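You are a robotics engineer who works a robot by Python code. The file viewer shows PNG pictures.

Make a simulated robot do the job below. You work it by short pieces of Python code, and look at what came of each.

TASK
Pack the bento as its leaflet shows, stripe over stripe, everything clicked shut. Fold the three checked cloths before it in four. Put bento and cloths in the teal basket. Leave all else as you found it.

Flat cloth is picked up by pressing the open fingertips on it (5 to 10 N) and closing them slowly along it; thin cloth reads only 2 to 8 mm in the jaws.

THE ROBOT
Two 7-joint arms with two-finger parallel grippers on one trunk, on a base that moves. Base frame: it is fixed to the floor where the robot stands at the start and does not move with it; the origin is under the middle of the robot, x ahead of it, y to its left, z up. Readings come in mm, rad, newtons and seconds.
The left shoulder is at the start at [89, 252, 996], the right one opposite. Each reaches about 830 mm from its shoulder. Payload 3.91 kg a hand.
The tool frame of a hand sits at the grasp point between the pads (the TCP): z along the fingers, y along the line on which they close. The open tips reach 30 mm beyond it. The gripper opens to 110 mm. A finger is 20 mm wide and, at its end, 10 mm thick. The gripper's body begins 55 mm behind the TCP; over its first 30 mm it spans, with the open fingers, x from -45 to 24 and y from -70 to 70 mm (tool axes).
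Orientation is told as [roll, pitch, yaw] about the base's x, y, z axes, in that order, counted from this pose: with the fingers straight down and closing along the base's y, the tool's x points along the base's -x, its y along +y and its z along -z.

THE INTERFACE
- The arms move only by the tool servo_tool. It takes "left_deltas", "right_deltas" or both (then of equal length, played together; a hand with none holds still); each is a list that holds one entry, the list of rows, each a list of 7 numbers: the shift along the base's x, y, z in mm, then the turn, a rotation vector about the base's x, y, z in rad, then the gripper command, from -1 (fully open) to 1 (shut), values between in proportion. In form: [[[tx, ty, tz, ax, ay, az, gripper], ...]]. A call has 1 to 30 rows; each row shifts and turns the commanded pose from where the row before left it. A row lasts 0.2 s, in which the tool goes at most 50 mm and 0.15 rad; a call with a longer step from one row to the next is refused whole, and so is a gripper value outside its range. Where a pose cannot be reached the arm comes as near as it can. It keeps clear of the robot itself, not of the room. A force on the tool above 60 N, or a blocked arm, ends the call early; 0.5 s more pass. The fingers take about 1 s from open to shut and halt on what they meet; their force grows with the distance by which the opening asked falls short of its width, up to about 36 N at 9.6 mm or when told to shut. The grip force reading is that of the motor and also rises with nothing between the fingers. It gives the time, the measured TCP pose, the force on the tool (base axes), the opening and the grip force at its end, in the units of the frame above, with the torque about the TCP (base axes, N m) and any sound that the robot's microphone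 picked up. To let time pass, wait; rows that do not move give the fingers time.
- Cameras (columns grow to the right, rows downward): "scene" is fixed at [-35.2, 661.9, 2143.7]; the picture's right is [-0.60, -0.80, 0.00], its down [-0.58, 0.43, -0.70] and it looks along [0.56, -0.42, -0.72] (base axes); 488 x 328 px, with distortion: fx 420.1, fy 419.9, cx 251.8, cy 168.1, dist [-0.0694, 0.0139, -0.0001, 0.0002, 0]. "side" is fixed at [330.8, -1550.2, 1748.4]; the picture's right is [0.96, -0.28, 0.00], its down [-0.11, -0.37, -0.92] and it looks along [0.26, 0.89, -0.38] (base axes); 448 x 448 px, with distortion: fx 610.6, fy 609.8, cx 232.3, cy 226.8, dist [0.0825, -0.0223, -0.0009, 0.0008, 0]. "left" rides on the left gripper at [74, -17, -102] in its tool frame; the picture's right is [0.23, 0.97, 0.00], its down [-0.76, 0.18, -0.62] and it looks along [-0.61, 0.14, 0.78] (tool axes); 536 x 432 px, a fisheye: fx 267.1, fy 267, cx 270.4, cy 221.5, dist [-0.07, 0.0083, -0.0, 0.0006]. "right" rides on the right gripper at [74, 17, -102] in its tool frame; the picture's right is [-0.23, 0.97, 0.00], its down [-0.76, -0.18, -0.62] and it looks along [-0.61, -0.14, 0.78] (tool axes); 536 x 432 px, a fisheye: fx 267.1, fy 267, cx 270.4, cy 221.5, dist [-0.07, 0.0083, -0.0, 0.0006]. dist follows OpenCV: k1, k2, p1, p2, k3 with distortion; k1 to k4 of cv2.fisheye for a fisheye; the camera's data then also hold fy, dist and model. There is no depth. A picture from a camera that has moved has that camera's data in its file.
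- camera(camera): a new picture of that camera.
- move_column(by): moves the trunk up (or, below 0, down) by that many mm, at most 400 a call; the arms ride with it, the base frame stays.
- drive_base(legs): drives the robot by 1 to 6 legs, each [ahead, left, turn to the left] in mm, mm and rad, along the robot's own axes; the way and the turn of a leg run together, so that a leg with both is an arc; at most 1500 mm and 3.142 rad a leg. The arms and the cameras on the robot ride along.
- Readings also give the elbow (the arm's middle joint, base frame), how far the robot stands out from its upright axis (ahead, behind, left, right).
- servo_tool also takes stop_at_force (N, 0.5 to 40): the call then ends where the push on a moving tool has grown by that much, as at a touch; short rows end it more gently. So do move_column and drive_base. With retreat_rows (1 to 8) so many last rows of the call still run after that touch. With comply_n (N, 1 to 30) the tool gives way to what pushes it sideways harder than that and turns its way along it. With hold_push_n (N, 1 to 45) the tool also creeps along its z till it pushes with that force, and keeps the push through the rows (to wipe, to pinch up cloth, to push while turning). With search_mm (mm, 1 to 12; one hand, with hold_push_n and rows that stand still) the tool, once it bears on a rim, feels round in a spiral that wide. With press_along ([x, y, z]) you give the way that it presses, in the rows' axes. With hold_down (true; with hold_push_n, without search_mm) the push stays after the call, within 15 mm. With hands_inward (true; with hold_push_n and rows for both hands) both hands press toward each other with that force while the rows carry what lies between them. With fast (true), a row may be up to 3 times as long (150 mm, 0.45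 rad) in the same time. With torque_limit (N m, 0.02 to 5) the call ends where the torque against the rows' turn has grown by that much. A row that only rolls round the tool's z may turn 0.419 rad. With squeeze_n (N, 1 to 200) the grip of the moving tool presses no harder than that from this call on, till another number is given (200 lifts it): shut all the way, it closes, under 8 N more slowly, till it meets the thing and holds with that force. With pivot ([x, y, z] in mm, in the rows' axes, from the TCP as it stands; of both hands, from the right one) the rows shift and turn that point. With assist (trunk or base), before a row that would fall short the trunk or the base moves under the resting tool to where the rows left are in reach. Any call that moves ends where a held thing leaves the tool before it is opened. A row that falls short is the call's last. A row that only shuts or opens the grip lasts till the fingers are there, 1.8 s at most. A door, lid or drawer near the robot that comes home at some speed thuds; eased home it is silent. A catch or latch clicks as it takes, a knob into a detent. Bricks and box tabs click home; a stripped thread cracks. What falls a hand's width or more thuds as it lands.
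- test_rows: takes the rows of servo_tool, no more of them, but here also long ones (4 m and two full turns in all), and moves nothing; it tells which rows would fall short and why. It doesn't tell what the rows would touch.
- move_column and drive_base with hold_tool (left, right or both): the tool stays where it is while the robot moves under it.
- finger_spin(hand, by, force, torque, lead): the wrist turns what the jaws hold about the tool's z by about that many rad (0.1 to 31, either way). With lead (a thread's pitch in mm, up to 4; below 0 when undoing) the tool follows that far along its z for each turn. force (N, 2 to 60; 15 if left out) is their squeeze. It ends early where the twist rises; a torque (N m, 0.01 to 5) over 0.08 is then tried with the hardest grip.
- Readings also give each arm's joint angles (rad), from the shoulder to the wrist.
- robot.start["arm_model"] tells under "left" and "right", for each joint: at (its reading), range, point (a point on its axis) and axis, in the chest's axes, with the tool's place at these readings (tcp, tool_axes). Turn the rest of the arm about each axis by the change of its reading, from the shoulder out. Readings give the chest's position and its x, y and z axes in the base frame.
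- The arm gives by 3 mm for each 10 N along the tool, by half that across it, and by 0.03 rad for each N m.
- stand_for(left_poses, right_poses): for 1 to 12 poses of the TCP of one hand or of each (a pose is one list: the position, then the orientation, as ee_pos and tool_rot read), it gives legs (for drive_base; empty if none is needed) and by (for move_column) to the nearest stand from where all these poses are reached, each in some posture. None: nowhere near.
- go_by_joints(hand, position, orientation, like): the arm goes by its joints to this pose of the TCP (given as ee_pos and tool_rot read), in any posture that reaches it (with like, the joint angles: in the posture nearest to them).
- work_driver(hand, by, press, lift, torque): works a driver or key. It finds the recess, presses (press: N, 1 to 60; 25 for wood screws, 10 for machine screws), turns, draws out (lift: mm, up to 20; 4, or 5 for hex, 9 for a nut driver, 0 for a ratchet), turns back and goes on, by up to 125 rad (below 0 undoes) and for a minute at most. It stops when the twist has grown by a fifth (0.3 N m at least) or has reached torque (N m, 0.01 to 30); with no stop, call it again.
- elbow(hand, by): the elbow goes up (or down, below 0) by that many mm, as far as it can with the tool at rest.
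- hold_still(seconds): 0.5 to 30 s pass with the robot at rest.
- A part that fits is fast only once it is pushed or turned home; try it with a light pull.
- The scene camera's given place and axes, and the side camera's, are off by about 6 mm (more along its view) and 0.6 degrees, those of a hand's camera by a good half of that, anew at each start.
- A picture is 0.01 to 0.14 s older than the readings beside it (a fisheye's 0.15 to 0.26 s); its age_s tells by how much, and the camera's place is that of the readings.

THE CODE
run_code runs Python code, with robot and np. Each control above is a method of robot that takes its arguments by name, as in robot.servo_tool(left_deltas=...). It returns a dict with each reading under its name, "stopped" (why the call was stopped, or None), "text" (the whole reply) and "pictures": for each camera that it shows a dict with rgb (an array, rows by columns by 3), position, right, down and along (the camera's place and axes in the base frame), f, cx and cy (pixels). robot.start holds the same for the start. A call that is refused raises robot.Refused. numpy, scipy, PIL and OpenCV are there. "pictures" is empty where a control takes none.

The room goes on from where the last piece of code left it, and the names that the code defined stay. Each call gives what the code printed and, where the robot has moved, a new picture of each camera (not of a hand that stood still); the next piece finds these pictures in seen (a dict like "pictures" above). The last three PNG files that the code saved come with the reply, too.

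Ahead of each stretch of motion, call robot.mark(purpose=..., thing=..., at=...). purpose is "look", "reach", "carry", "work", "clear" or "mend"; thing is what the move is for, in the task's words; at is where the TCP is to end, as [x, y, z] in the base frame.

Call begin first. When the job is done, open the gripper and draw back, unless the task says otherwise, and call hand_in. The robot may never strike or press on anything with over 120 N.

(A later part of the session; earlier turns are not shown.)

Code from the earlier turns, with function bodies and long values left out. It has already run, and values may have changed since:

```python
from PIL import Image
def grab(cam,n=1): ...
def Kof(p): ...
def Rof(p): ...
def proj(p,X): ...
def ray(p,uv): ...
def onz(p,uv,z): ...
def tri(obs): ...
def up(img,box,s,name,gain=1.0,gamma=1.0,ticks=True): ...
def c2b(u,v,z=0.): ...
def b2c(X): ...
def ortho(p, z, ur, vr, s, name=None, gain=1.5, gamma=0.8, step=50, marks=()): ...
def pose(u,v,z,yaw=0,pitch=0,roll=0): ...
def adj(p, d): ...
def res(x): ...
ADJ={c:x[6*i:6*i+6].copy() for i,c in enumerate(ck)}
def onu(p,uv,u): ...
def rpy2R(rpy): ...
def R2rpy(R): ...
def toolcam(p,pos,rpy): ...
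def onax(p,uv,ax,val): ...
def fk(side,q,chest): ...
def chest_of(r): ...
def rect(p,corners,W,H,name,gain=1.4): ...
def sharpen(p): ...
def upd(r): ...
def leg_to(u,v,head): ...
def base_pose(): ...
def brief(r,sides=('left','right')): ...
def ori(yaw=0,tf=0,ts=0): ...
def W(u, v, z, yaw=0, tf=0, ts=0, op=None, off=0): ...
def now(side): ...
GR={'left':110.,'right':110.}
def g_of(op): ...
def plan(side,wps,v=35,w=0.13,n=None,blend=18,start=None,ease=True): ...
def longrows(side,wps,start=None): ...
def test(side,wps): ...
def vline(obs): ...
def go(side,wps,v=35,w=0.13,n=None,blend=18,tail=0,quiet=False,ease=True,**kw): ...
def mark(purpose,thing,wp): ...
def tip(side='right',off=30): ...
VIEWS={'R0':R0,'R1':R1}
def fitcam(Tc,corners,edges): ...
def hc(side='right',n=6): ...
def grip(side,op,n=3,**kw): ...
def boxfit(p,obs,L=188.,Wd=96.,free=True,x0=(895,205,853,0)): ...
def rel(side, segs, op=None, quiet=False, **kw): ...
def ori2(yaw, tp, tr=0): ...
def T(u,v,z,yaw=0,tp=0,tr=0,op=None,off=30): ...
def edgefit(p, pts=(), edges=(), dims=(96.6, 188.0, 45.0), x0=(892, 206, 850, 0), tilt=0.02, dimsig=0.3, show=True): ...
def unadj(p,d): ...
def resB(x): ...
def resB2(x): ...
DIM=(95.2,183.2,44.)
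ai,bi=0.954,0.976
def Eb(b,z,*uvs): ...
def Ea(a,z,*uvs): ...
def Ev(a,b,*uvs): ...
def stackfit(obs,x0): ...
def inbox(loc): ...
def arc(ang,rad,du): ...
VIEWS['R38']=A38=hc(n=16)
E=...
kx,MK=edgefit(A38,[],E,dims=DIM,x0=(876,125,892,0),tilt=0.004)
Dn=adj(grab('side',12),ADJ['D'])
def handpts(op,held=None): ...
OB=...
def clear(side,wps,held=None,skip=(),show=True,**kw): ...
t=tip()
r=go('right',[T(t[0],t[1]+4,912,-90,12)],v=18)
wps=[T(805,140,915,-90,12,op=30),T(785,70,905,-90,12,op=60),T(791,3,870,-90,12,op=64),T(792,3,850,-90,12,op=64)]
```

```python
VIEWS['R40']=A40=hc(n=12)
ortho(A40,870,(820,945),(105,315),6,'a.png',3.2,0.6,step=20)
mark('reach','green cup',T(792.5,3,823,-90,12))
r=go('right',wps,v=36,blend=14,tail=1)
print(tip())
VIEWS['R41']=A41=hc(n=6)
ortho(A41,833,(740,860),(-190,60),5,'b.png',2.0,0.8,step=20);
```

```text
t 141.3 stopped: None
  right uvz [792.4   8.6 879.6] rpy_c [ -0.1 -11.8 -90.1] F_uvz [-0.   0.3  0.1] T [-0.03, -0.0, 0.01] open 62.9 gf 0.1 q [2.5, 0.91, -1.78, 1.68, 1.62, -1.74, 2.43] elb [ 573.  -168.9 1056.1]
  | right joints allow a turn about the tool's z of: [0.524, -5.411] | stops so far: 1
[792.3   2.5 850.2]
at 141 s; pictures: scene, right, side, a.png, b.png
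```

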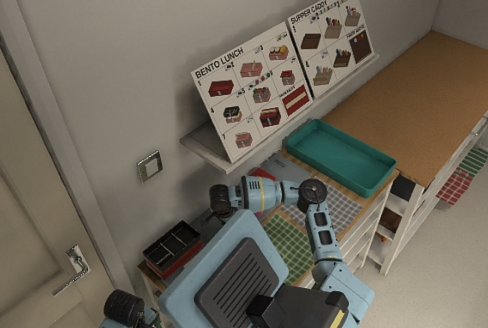

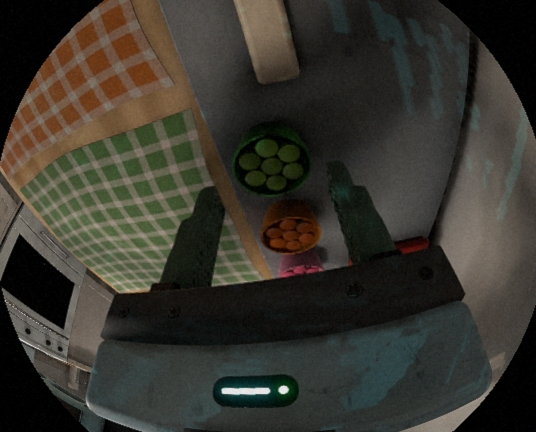

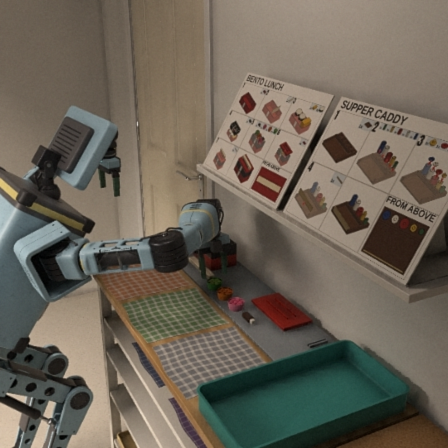

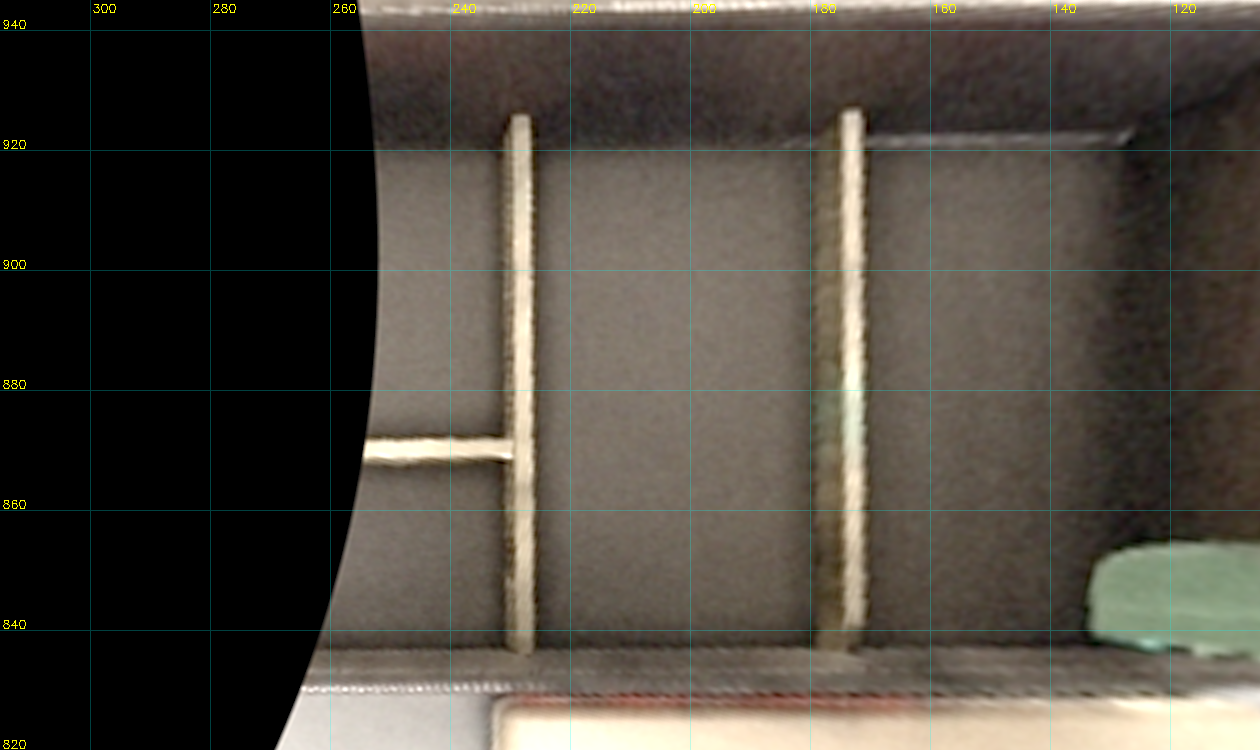

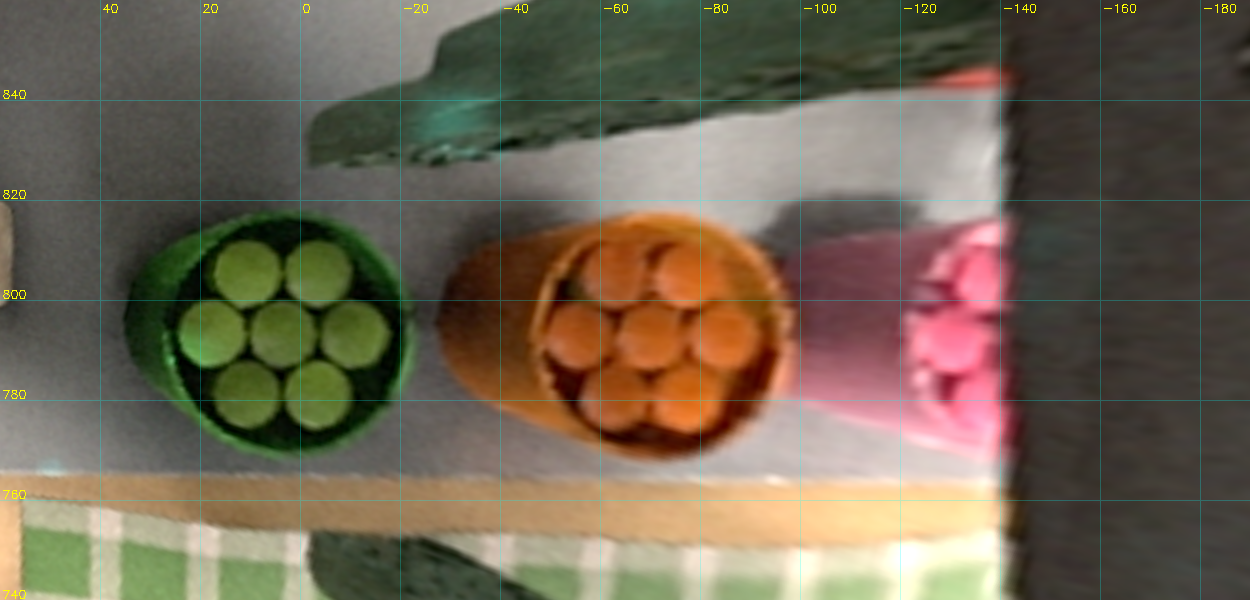

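```python
def cup_pts(h=14):
    a=np.linspace(0,2*np.pi,10,endpoint=False); L=[]
    for rad,dz in((21,-h),(25,12)):
        Wp=np.c_[rad*np.cos(a)+2,rad*np.sin(a),np.full(10,dz)]  # x toward camera, z up, about the tips
        c,s=np.cos(np.radians(12)),np.sin(np.radians(12))
        L.append(np.c_[Wp[:,0]*c-Wp[:,2]*s,Wp[:,1],30-(Wp[:,2]*c+Wp[:,0]*s)])
    return np.vstack(L)
r=go('right',[T(793,0.5,822,-90,12,op=60)],v=12)
r=grip('right',0,n=1,squeeze_n=8); Gc=tip(); print(Gc)
wps=[T(790,2,862,-90,12),T(795,50,918,-90,12),T(860,130,922,-90,12),T(880.5,144.2,914,-90,12)]
if 42<r['right_opening']<53 and clear('right',wps,held=(49,cup_pts()),skip=('green','mat','counter'),blend=14,v=36)>2:
    mark('carry','green cup',T(880.5,144.2,870,-90,12))
    r=go('right',wps,v=36,blend=14,tail=1); print(tip())
VIEWS['R42']=A42=hc(n=12)
up(A42['rgb'],(140,20,420,280),4.6,'a.png',3.0,0.65)
```

```text
t 142.3 stopped: None
  right uvz [792.8   6.9 851.2] rpy_c [ -0.1 -11.8 -90.1] F_uvz [-0.   0.3  0. ] T [-0.05, 0.02, 0.0] open 59.8 gf 0.1 q [2.45, 0.92, -1.79, 1.69, 1.58, -1.69, 2.44] elb [ 573.8 -171.  1043.9]
  | right joints allow a turn about the tool's z of: [0.524, -5.411] | stops so far: 1
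t 143.3 stopped: None
  right uvz [792.8   6.8 851.2] rpy_c [ -0.1 -11.8 -90.1] F_uvz [-0.1  0.2  0.1] T [-0.04, 0.01, 0.0] open 50.2 gf 8.9 q [2.45, 0.92, -1.79, 1.69, 1.58, -1.69, 2.44] elb [ 573.8 -171.  1043.9]
  | right joints allow a turn about the tool's z of: [0.524, -5.411] | stops so far: 1
[792.8   0.6 821.8]
clearance {'shelf': 20.0, 'bento': 6.0, 'orange': 22.9}
t 145.5 stopped: None
  right uvz [880.9 151.1 942.7] rpy_c [  0.2 -12.2 -90.1] F_uvz [-0.1  0.2 -0.1] T [-0.03, -0.0, -0.01] open 50.2 gf 8.1 q [2.5, 0.35, -1.73, 1.01, 1.68, -1.82, 2.32] elb [ 642.1   -1.2 1087.1]
  | right joints allow a turn about the tool's z of: [0.698, -5.236] | stops so far: 1
[881.  144.7 913.4]
at 146 s; pictures: scene, right, side, a.png
```

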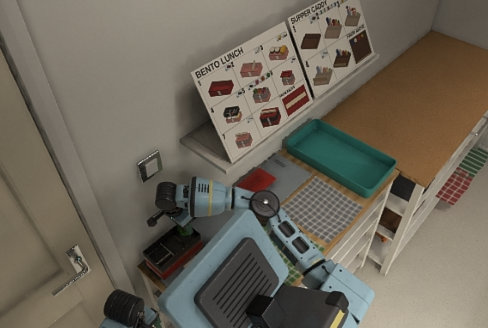

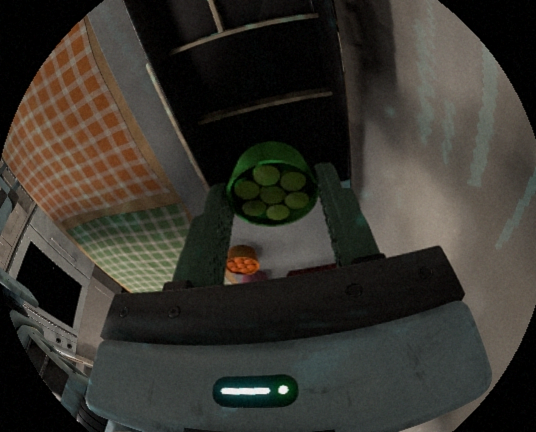

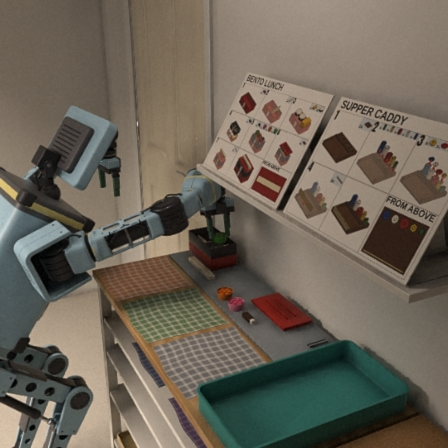

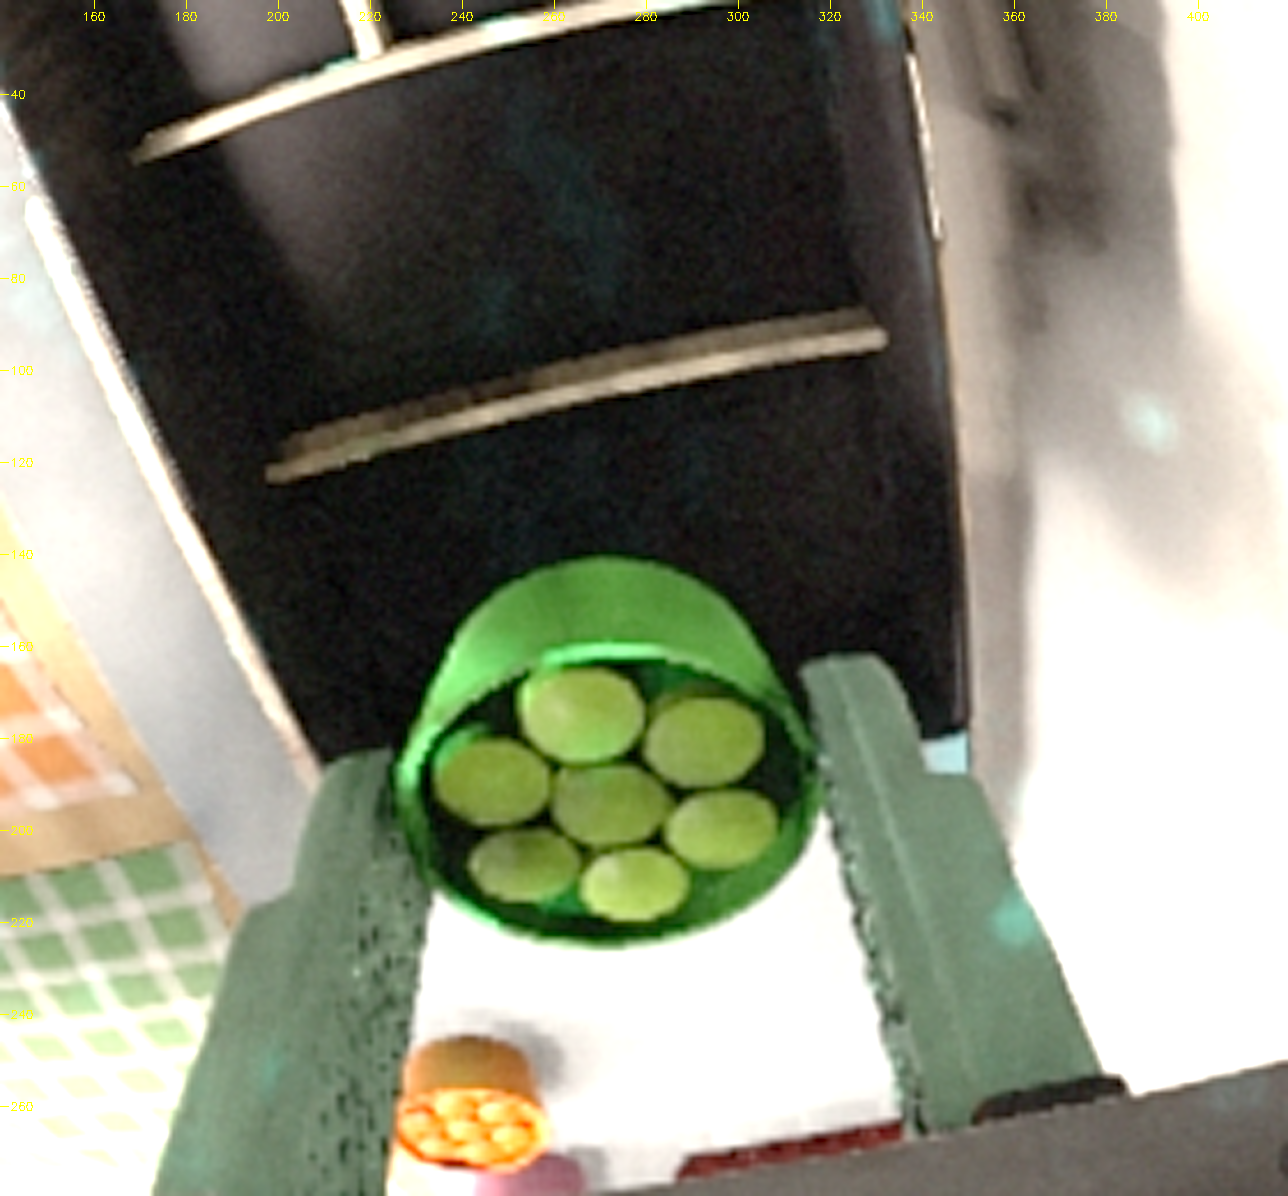

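```python
def circ(p,uvs,z):
    Q=b2c(onz(p,uvs,z))[:,:2]; A=np.c_[2*Q,np.ones(len(Q))]; s=np.linalg.lstsq(A,(Q**2).sum(1),rcond=None)[0]; return s[:2],np.sqrt(s[2]+s[:2]@s[:2])
t=tip()
for dz in (8,10,12): print(dz,circ(A42,[(272,159),(225,190),(270,225.5),(318.5,190),(243,217),(305,213)],t[2]+dz))
print('div',b2c(onz(A42,[(198,122.5),(331.5,92.7),(169,53.5)],870)),'end rim',b2c(onz(A42,[(345,179.8)],893.5)))
```

```text
8 (array([881.4, 145.4]), np.float64(25.38574795172135))
10 (array([881.7, 147.4]), np.float64(24.891102152749195))
12 (array([882. , 149.4]), np.float64(24.396456353781534))
div [[841.1 175.6 870. ]
 [929.4 175.8 870. ]
 [841.5 229.3 870. ]] end rim [[928.6 119.8 893.5]]
at 146 s; pictures: none, as the robot has not moved
```

```python
r=rel('right',[(2.5,3.6,-4,1),(0,0,-8,1)],quiet=True)
r=rel('right',[(0,0,-24,5),(0,0,-14,6)],stop_at_force=3)
if tip()[2]<873:
    GR['right']=50; r=grip('right',60,n=2)
VIEWS['R43']=A43=hc(n=8)
up(A43['rgb'],(140,20,420,280),4.6,'a.png',3.0,0.65)
```

```text
t 149.0 stopped: stopped in row 11 (right hand): the force on the tool changed by as much as was asked; the commanded pose now lies on the row's line, as far along as the tool got
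  right uvz [882.6 154.5 898.9] rpy_c [  0.3 -12.2 -90.1] F_uvz [ 0.1 -0.4  0.5] T [0.03, 0.0, -0.01] open 50.2 gf 8.3 q [2.43, 0.37, -1.73, 1.06, 1.64, -1.76, 2.36] elb [ 647.5   -5.5 1065. ]
  | right joints allow a turn about the tool's z of: [0.698, -5.236] | stops so far: 1 | stopped in row 11 (right hand): the force on the tool changed by as much as was asked; the commanded pose now lies on the row's line, as far along as the tool got
  tip [882.8 148.2 869.6]
t 149.9 stopped: None
  right uvz [882.6 154.5 898.9] rpy_c [  0.3 -12.2 -90.1] F_uvz [ 0.2 -0.1  0.1] T [0.01, 0.01, -0.01] open 60.1 gf 0.0 q [2.43, 0.37, -1.73, 1.06, 1.64, -1.76, 2.36] elb [ 647.5   -5.5 1065. ]
  | right joints allow a turn about the tool's z of: [0.698, -5.236] | stops so far: 1
at 150 s; pictures: scene, right, side, a.png
```

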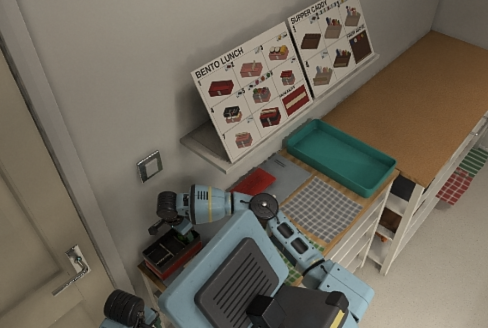

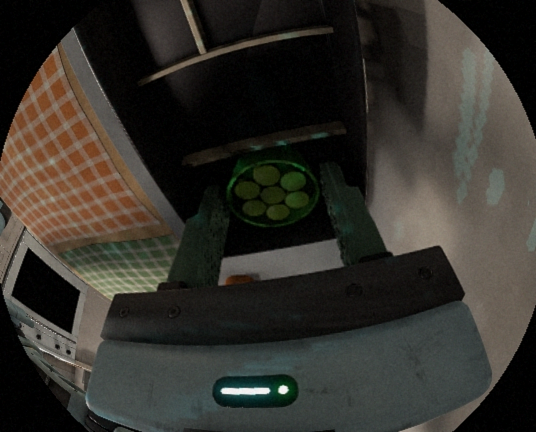

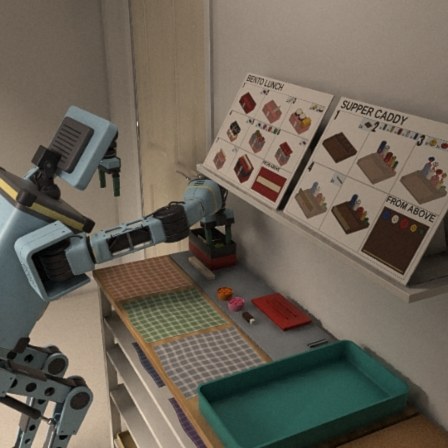

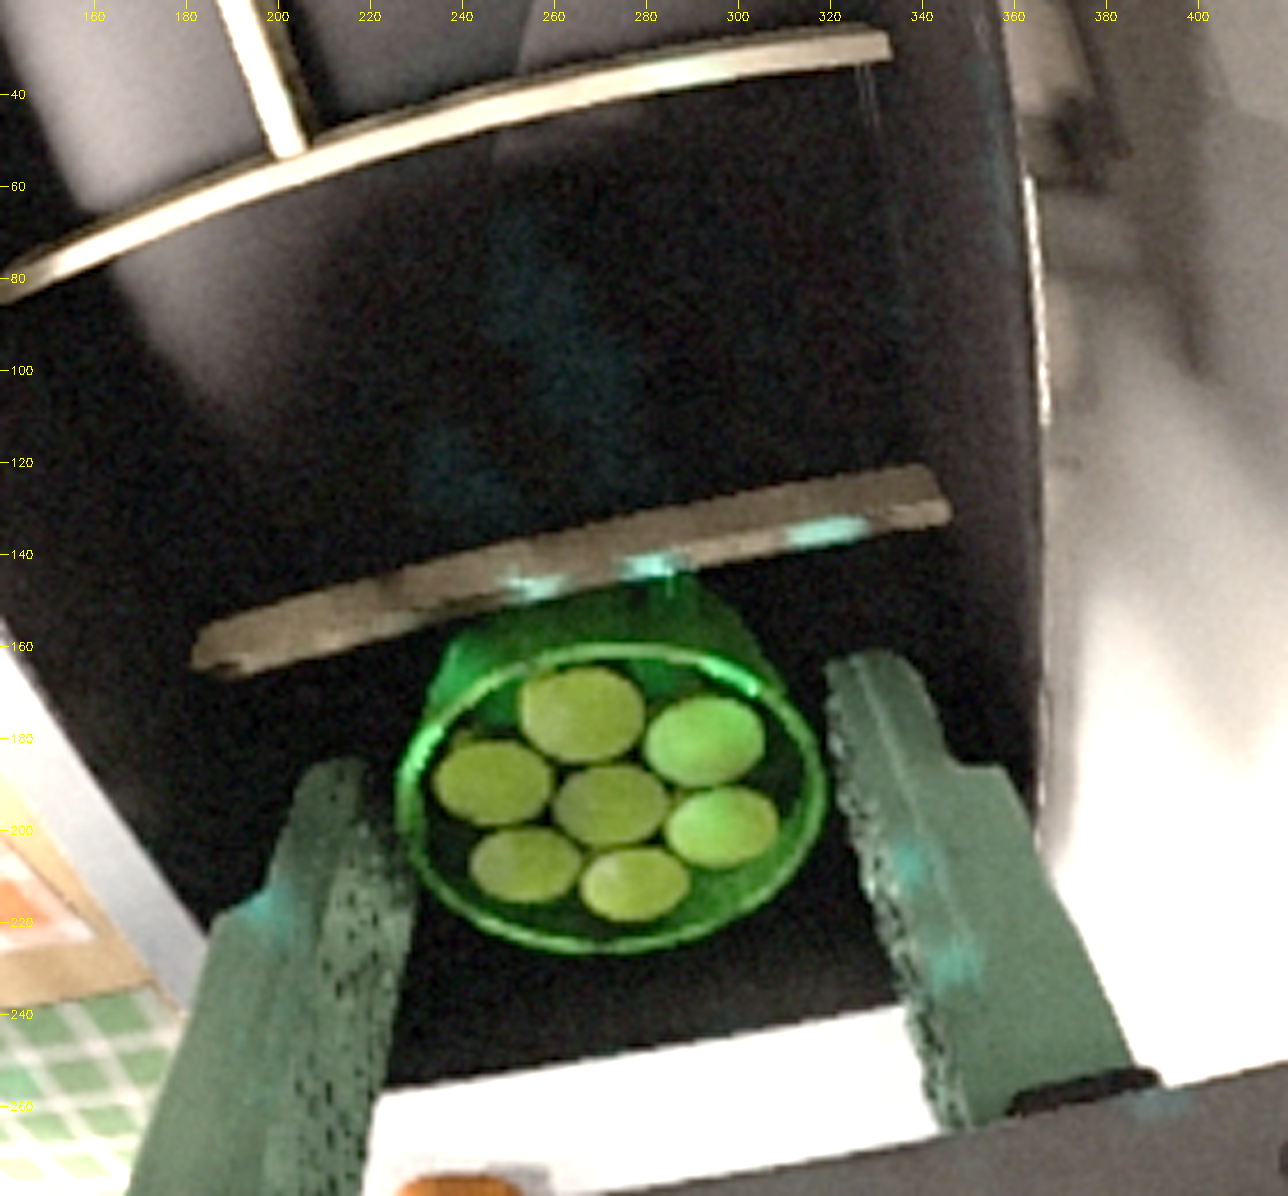

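```python
t=tip(); mark('clear','green cup',T(t[0],t[1],912,-90,12))
r=go('right',[T(t[0],t[1]+3,912,-90,12)],v=20,quiet=True); print(tip())
del OB['green']; OB['bento']=(834,932,118,303,800,894)
wps=[T(850,90,916,-90,12),T(800,0,890,-90,12,op=64),T(793,-73.3,862,-90,12),T(793,-73.3,848,-90,12)]
if tip()[2]>905 and clear('right',wps,blend=14,v=36)>5:
    mark('reach','orange cup',T(793,-73.3,822,-90,12))
    r=go('right',wps,v=36,blend=14,tail=1); print(tip())
VIEWS['R44']=A44=hc(n=6)
ortho(A44,832,(740,860),(-270,-20),5,'b.png',2.0,0.8,step=20);
```

```text
[883.1 150.4 911.7]
clearance {'bento': 15.9, 'orange': 12.5}
t 153.4 stopped: None
  right uvz [793.3 -66.6 877.1] rpy_c [ -0.2 -12.1 -89.7] F_uvz [ 0.   0.1 -0.1] T [-0.01, -0.01, -0.01] open 63.2 gf 0.0 q [2.51, 1.06, -1.78, 1.65, 1.56, -1.75, 2.25] elb [ 540.6 -203.3 1044.1]
  | right joints allow a turn about the tool's z of: [0.698, -5.236] | stops so far: 1
[793.2 -72.8 847.8]
at 153 s; pictures: scene, right, side, b.png
```

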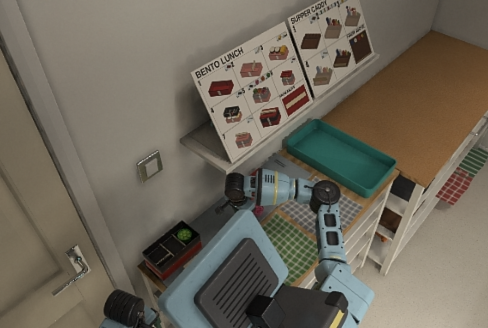

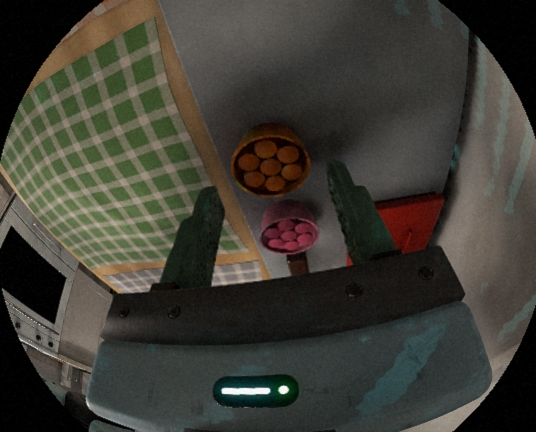

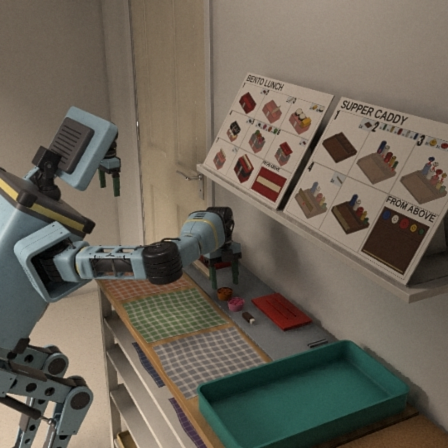

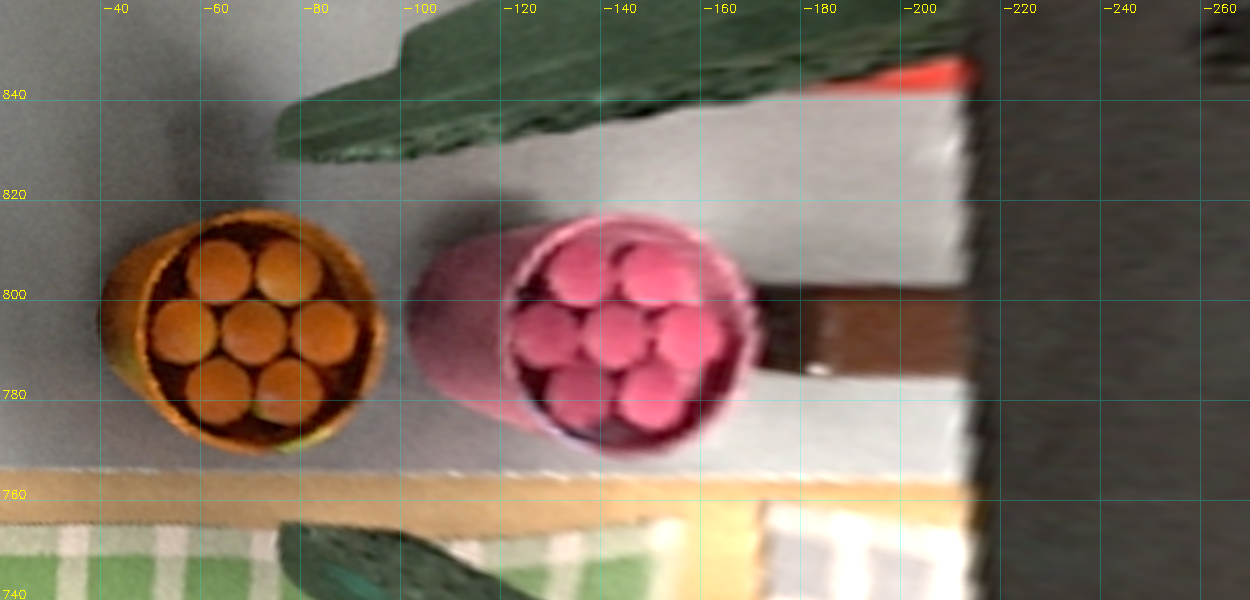

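```python
r=go('right',[T(793.5,-73.5,821.5,-90,12,op=60)],v=12,quiet=True)
r=grip('right',0,n=1,squeeze_n=8); Gc=tip(); print(Gc)
wps=[T(791,-72,858,-90,12),T(795,40,918,-90,12),T(860,170,923,-90,12),T(883,202,914,-90,12)]
if 42<r['right_opening']<53 and clear('right',wps,held=(50,cup_pts()),skip=('orange','mat','counter'),blend=14,v=36)>2:
    mark('carry','orange cup',T(883,202,870,-90,12))
    r=go('right',wps,v=36,blend=14,tail=1); print(tip())
VIEWS['R45']=A45=hc(n=12)
up(A45['rgb'],(140,20,420,280),4.6,'a.png',3.0,0.65)
```

```text
t 155.7 stopped: None
  right uvz [793.7 -67.2 851.4] rpy_c [  0.1 -11.9 -90.1] F_uvz [-0.1  0.1  0.1] T [-0.03, -0.03, -0.01] open 50.2 gf 8.1 q [2.46, 1.07, -1.78, 1.66, 1.53, -1.7, 2.27] elb [ 541.1 -205.7 1033.9]
  | right joints allow a turn about the tool's z of: [0.698, -5.236] | stops so far: 1
[793.7 -73.4 822. ]
clearance {'shelf': 15.2, 'bento': 6.0}
t 158.5 stopped: None
  right uvz [881.8 208.4 943.1] rpy_c [ -0.1 -12.2 -89.7] F_uvz [ 0.1 -0.2 -0.3] T [0.04, -0.02, -0.01] open 50.2 gf 7.6 q [2.48, 0.19, -1.7, 0.86, 1.67, -1.84, 2.33] elb [ 647.    52.6 1083.1]
  | right joints allow a turn about the tool's z of: [0.698, -5.236] | stops so far: 1
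[881.8 202.1 913.8]
at 159 s; pictures: scene, right, side, a.png
```

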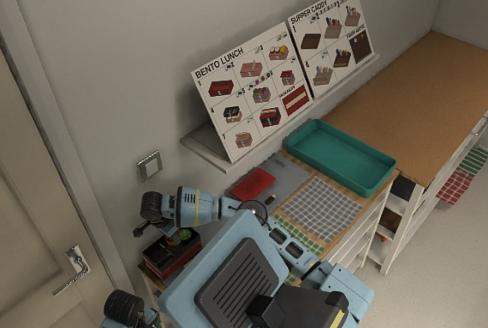

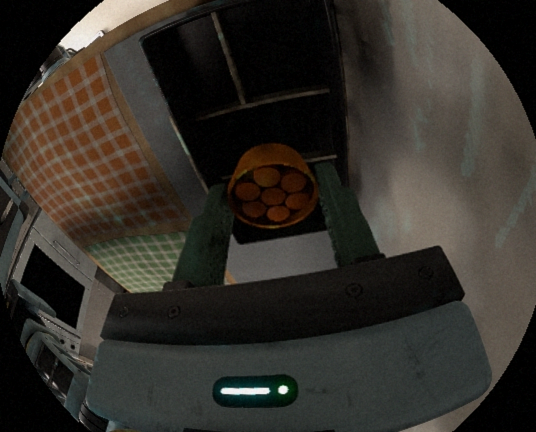

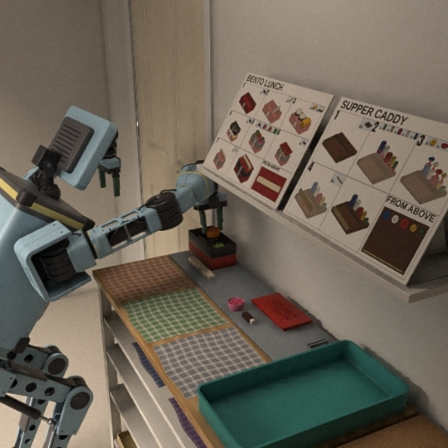

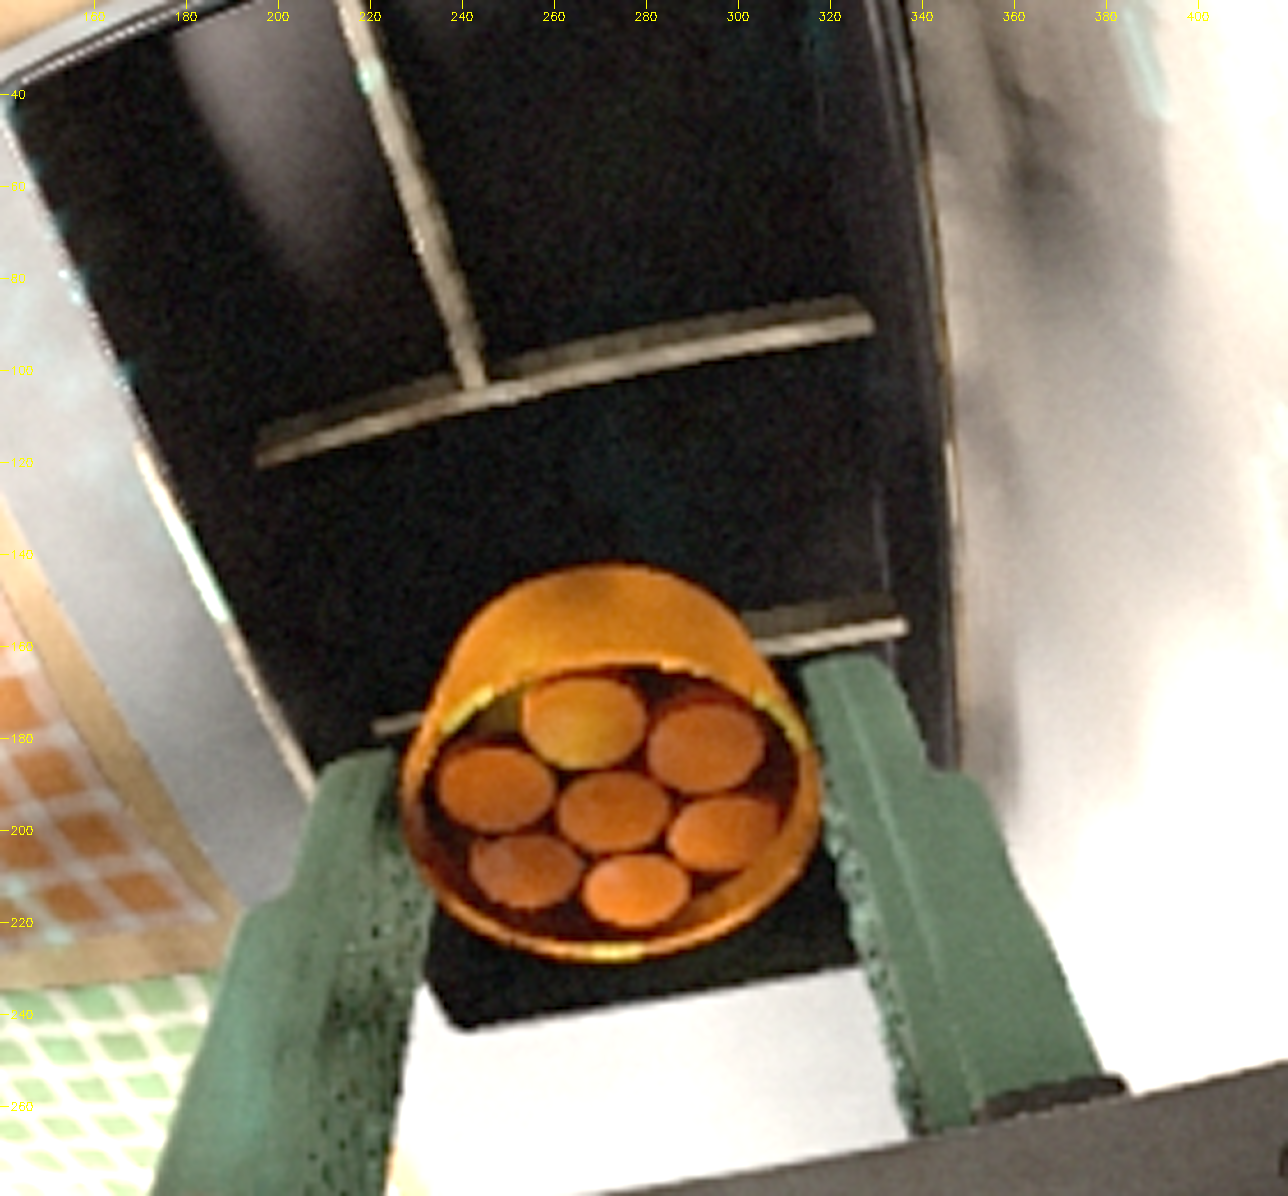

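```python
print(now('right'), tip('right'), GR)
print(OB)
p=hc('right',4)
up(p['rgb'],(120,20,440,300),3,'B01.png',1.0,1.0)
```

```text
(array([823.6, 377.8, 943.1]), array([[-0.2,  1. ,  0. ],
       [ 1. ,  0.2, -0.2],
       [-0.2, -0. , -1. ]])) [881.8 202.1 913.8] {'left': 110.0, 'right': 0}
{'wall': (968, 1100, -2000, 2000, 0, 2000), 'shelf': (750, 970, -880, 42, 1202, 1500), 'counter': (477, 955, -1500, 325, 700, 805), 'mat': (754, 955, -470, 311, 700, 808), 'bento': (834, 932, 118, 303, 800, 894), 'case': (798, 823, 52, 229, 800, 822), 'orange': (767, 818, -96, -45, 800, 835), 'pink': (767, 818, -172, -121, 800, 835), 'soy': (779, 802, -262, -200, 800, 824), 'lid': (843, 942, -337, -146, 800, 828), 'bkL': (497, 945, -510, -500, 800, 872), 'bkR': (497, 945, -745, -735, 800, 872), 'bkN': (497, 507, -745, -500, 800, 872), 'bkF': (935, 945, -745, -500, 800, 872)}
at 159 s; pictures: B01.png
```

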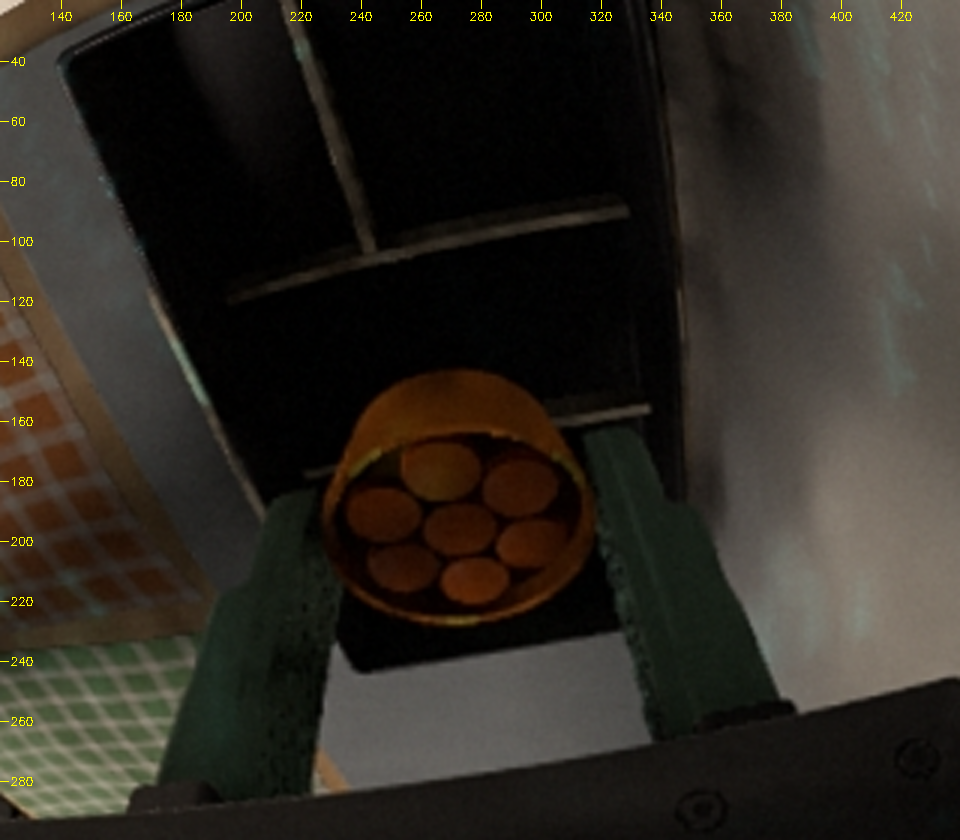

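```python
print(b2c(onz(p,[(196,119.5),(329,89.5),(221,177.5),(336.5,155.5),(243,103),(216,20)],870)))
rim=[(227.5,195),(235,213),(250,224),(272,228),(295,223),(312,209),(318,193),(312,177),(297,167),(276,163),(252,167),(236,178)]
for z in (924,926,928): print(z,circ(p,rim,z))
```

```text
[[840.6 235.2 870. ]
 [928.1 236.1 870. ]
 [840.  181.3 870. ]
 [929.  181.2 870. ]
 [873.6 237.7 870. ]
 [873.5 296.9 870. ]]
924 (array([882.3, 202.4]), np.float64(24.789834498094812))
926 (array([882.6, 204.5]), np.float64(24.29515090175163))
928 (array([882.9, 206.5]), np.float64(23.800467305445107))
at 159 s; pictures: none, as the robot has not moved
```

```python
print(b2c(onz(p,[(140,41),(238,243),(325,230),(346,120),(348,180),(338,30),(170,118),(205,188),(160,25)],893.5)))
print(b2c(p['position']))
ortho(p,870,(820,950),(110,320),5,'B02.png',2.5,0.7,step=20)
ortho(p,893.5,(820,950),(100,320),5,'B03.png',2.5,0.7,step=20)
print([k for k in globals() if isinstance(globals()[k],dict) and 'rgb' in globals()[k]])
sd=adj(grab('side',6),ADJ['D']); sc=adj(grab('scene',6),ADJ['S'])
print(proj(sc,[c2b(883,209,893)]),proj(sd,[c2b(883,209,893)]))
```

```text
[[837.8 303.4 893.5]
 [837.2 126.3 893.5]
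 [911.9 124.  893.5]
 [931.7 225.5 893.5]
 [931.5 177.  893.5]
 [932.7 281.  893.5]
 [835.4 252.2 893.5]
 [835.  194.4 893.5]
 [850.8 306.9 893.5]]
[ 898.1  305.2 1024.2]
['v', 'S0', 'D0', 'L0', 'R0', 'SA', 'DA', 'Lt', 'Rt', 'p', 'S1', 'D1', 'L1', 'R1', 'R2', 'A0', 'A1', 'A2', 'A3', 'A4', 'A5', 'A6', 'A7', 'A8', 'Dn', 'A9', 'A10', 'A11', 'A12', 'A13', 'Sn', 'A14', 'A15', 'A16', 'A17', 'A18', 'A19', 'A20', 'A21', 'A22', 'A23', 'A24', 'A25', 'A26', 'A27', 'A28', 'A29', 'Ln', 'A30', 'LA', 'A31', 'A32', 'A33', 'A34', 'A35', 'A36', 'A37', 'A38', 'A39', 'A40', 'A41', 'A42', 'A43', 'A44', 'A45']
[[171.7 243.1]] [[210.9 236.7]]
at 159 s; pictures: B02.png, B03.png
```

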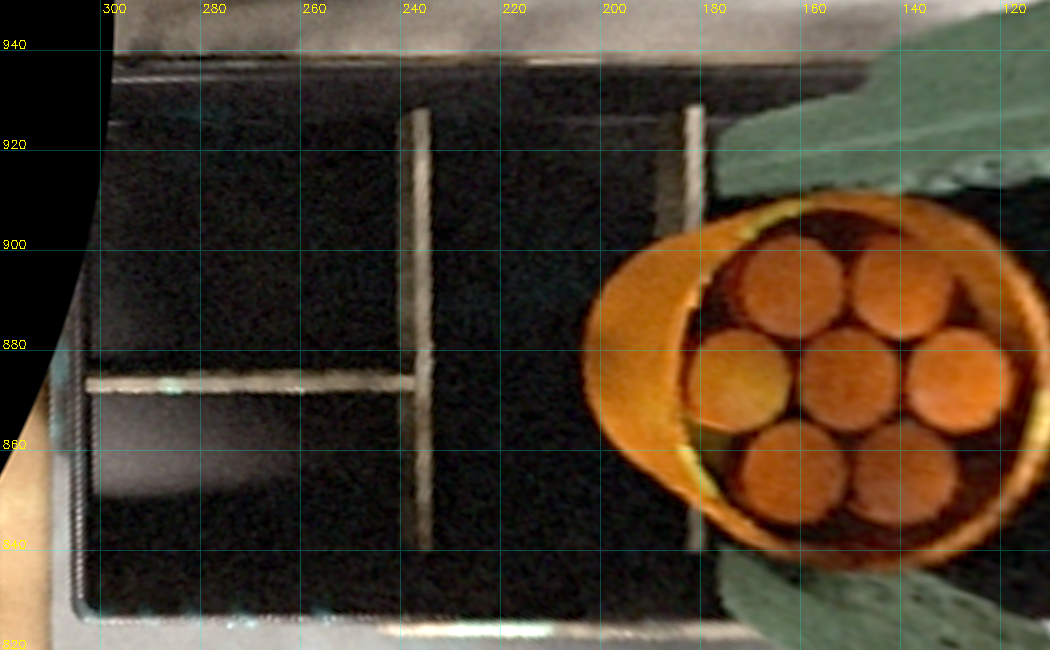

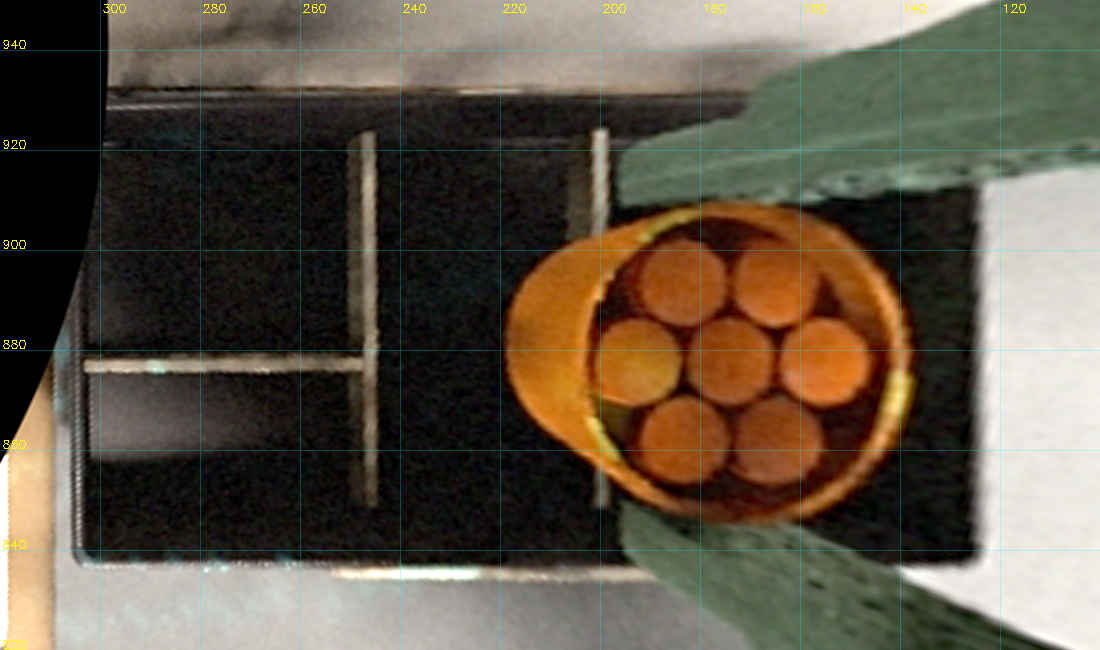

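```python
ims=[]
for k in ('A41','A42','A43','A44'):
    q=globals()[k]; print(k,b2c(q['position']), b2c(q['tcp']+q['R'][:,2]*30) if 'tcp' in q else None)
    ims.append(ortho(q,893.5,(820,950),(100,330),2.5,None,2.5,0.7,step=20))
Image.fromarray(np.vstack([np.hstack(ims[:2]),np.hstack(ims[2:])])).save('B04.png')
up(sd['rgb'],(170,205,290,285),8,'B05.png',1.3,0.8)
up(sc['rgb'],(130,170,260,280),8,'B06.png',1.3,0.8)
```

```text
A41 [809.4 104.9 961.4] [792.3   2.5 850.2]
A42 [ 897.9  247.7 1024. ] [881.  144.7 913.4]
A43 [899.3 251.3 980.2] [882.8 148.2 869.6]
A44 [809.9  30.3 958.2] [793.2 -72.8 847.8]
at 159 s; pictures: B04.png, B05.png, B06.png
```

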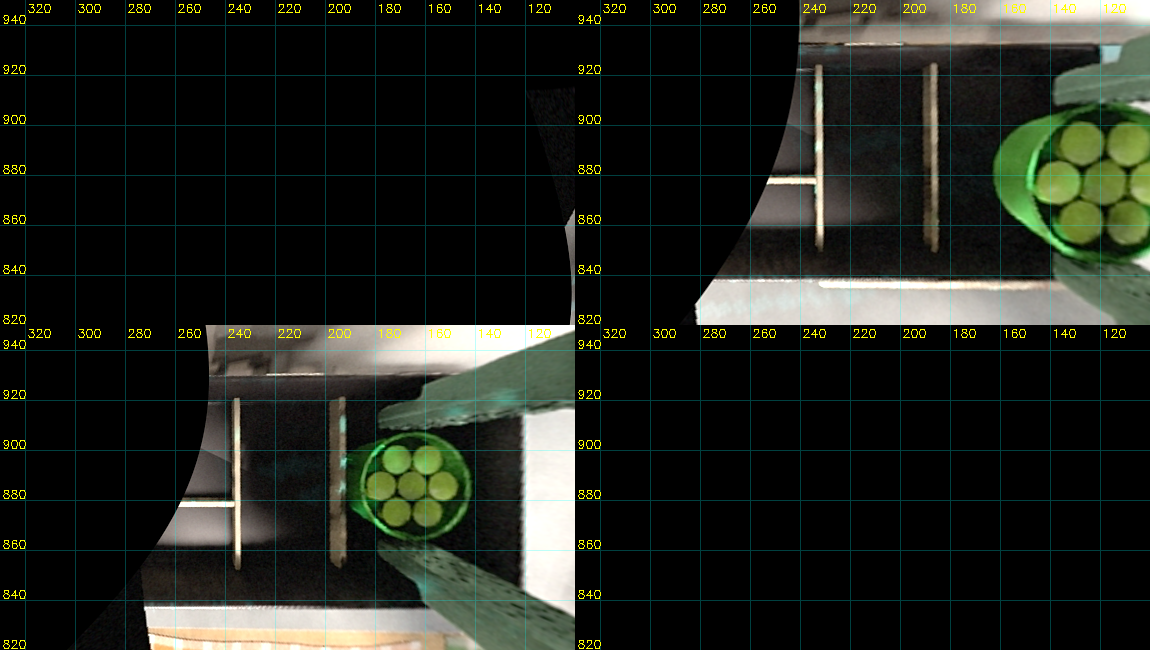

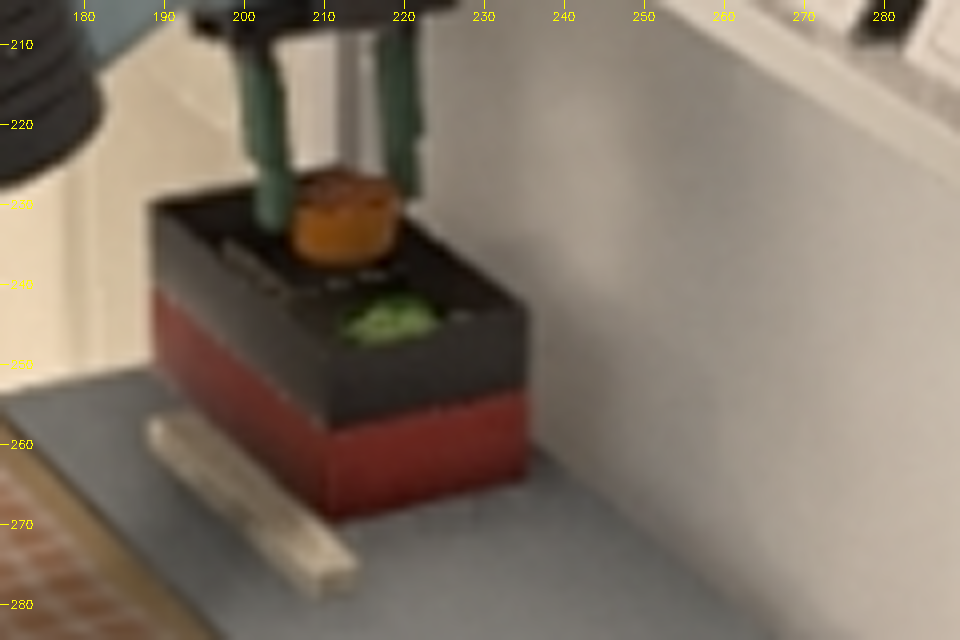

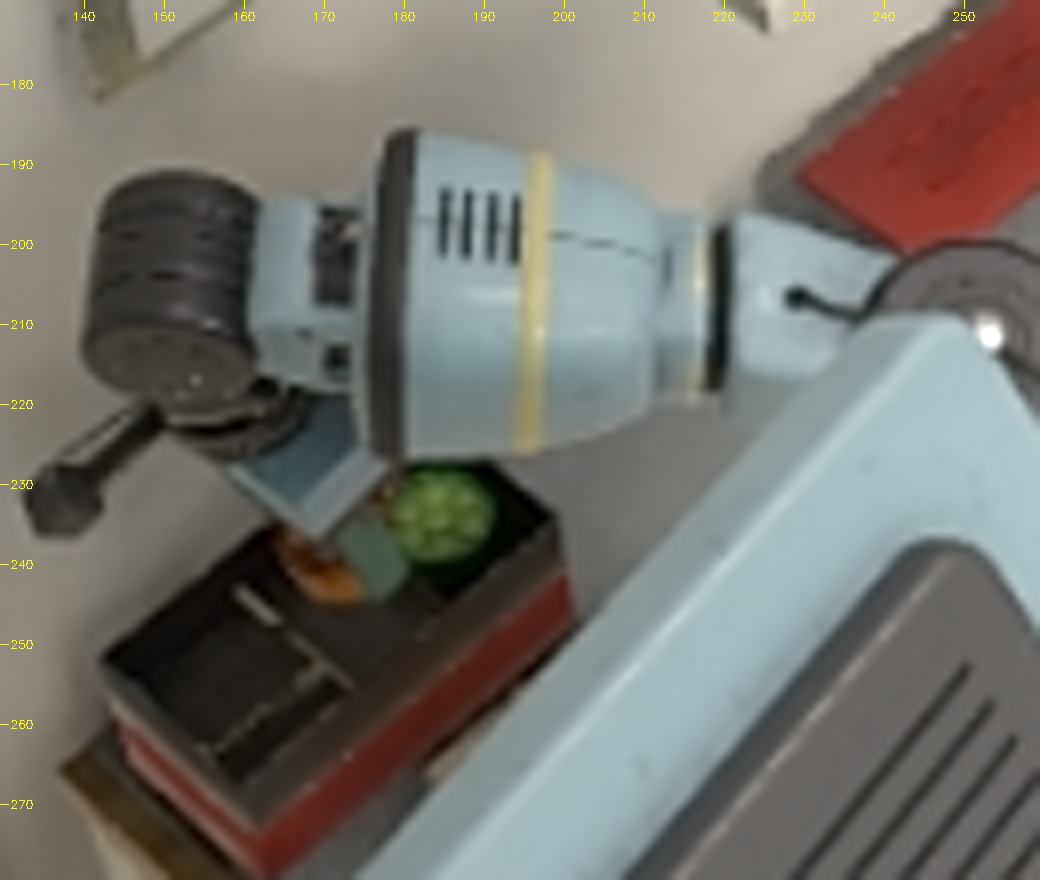

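```python
a=ortho(A42,807,(600,860),(-50,330),2.5,None,1.3,0.8,step=20); b=ortho(p,807,(600,860),(-50,330),2.5,None,1.3,0.8,step=20)
Image.fromarray(np.vstack([a,b])).save('B07.png')
```

```text
at 159 s; pictures: B07.png
```

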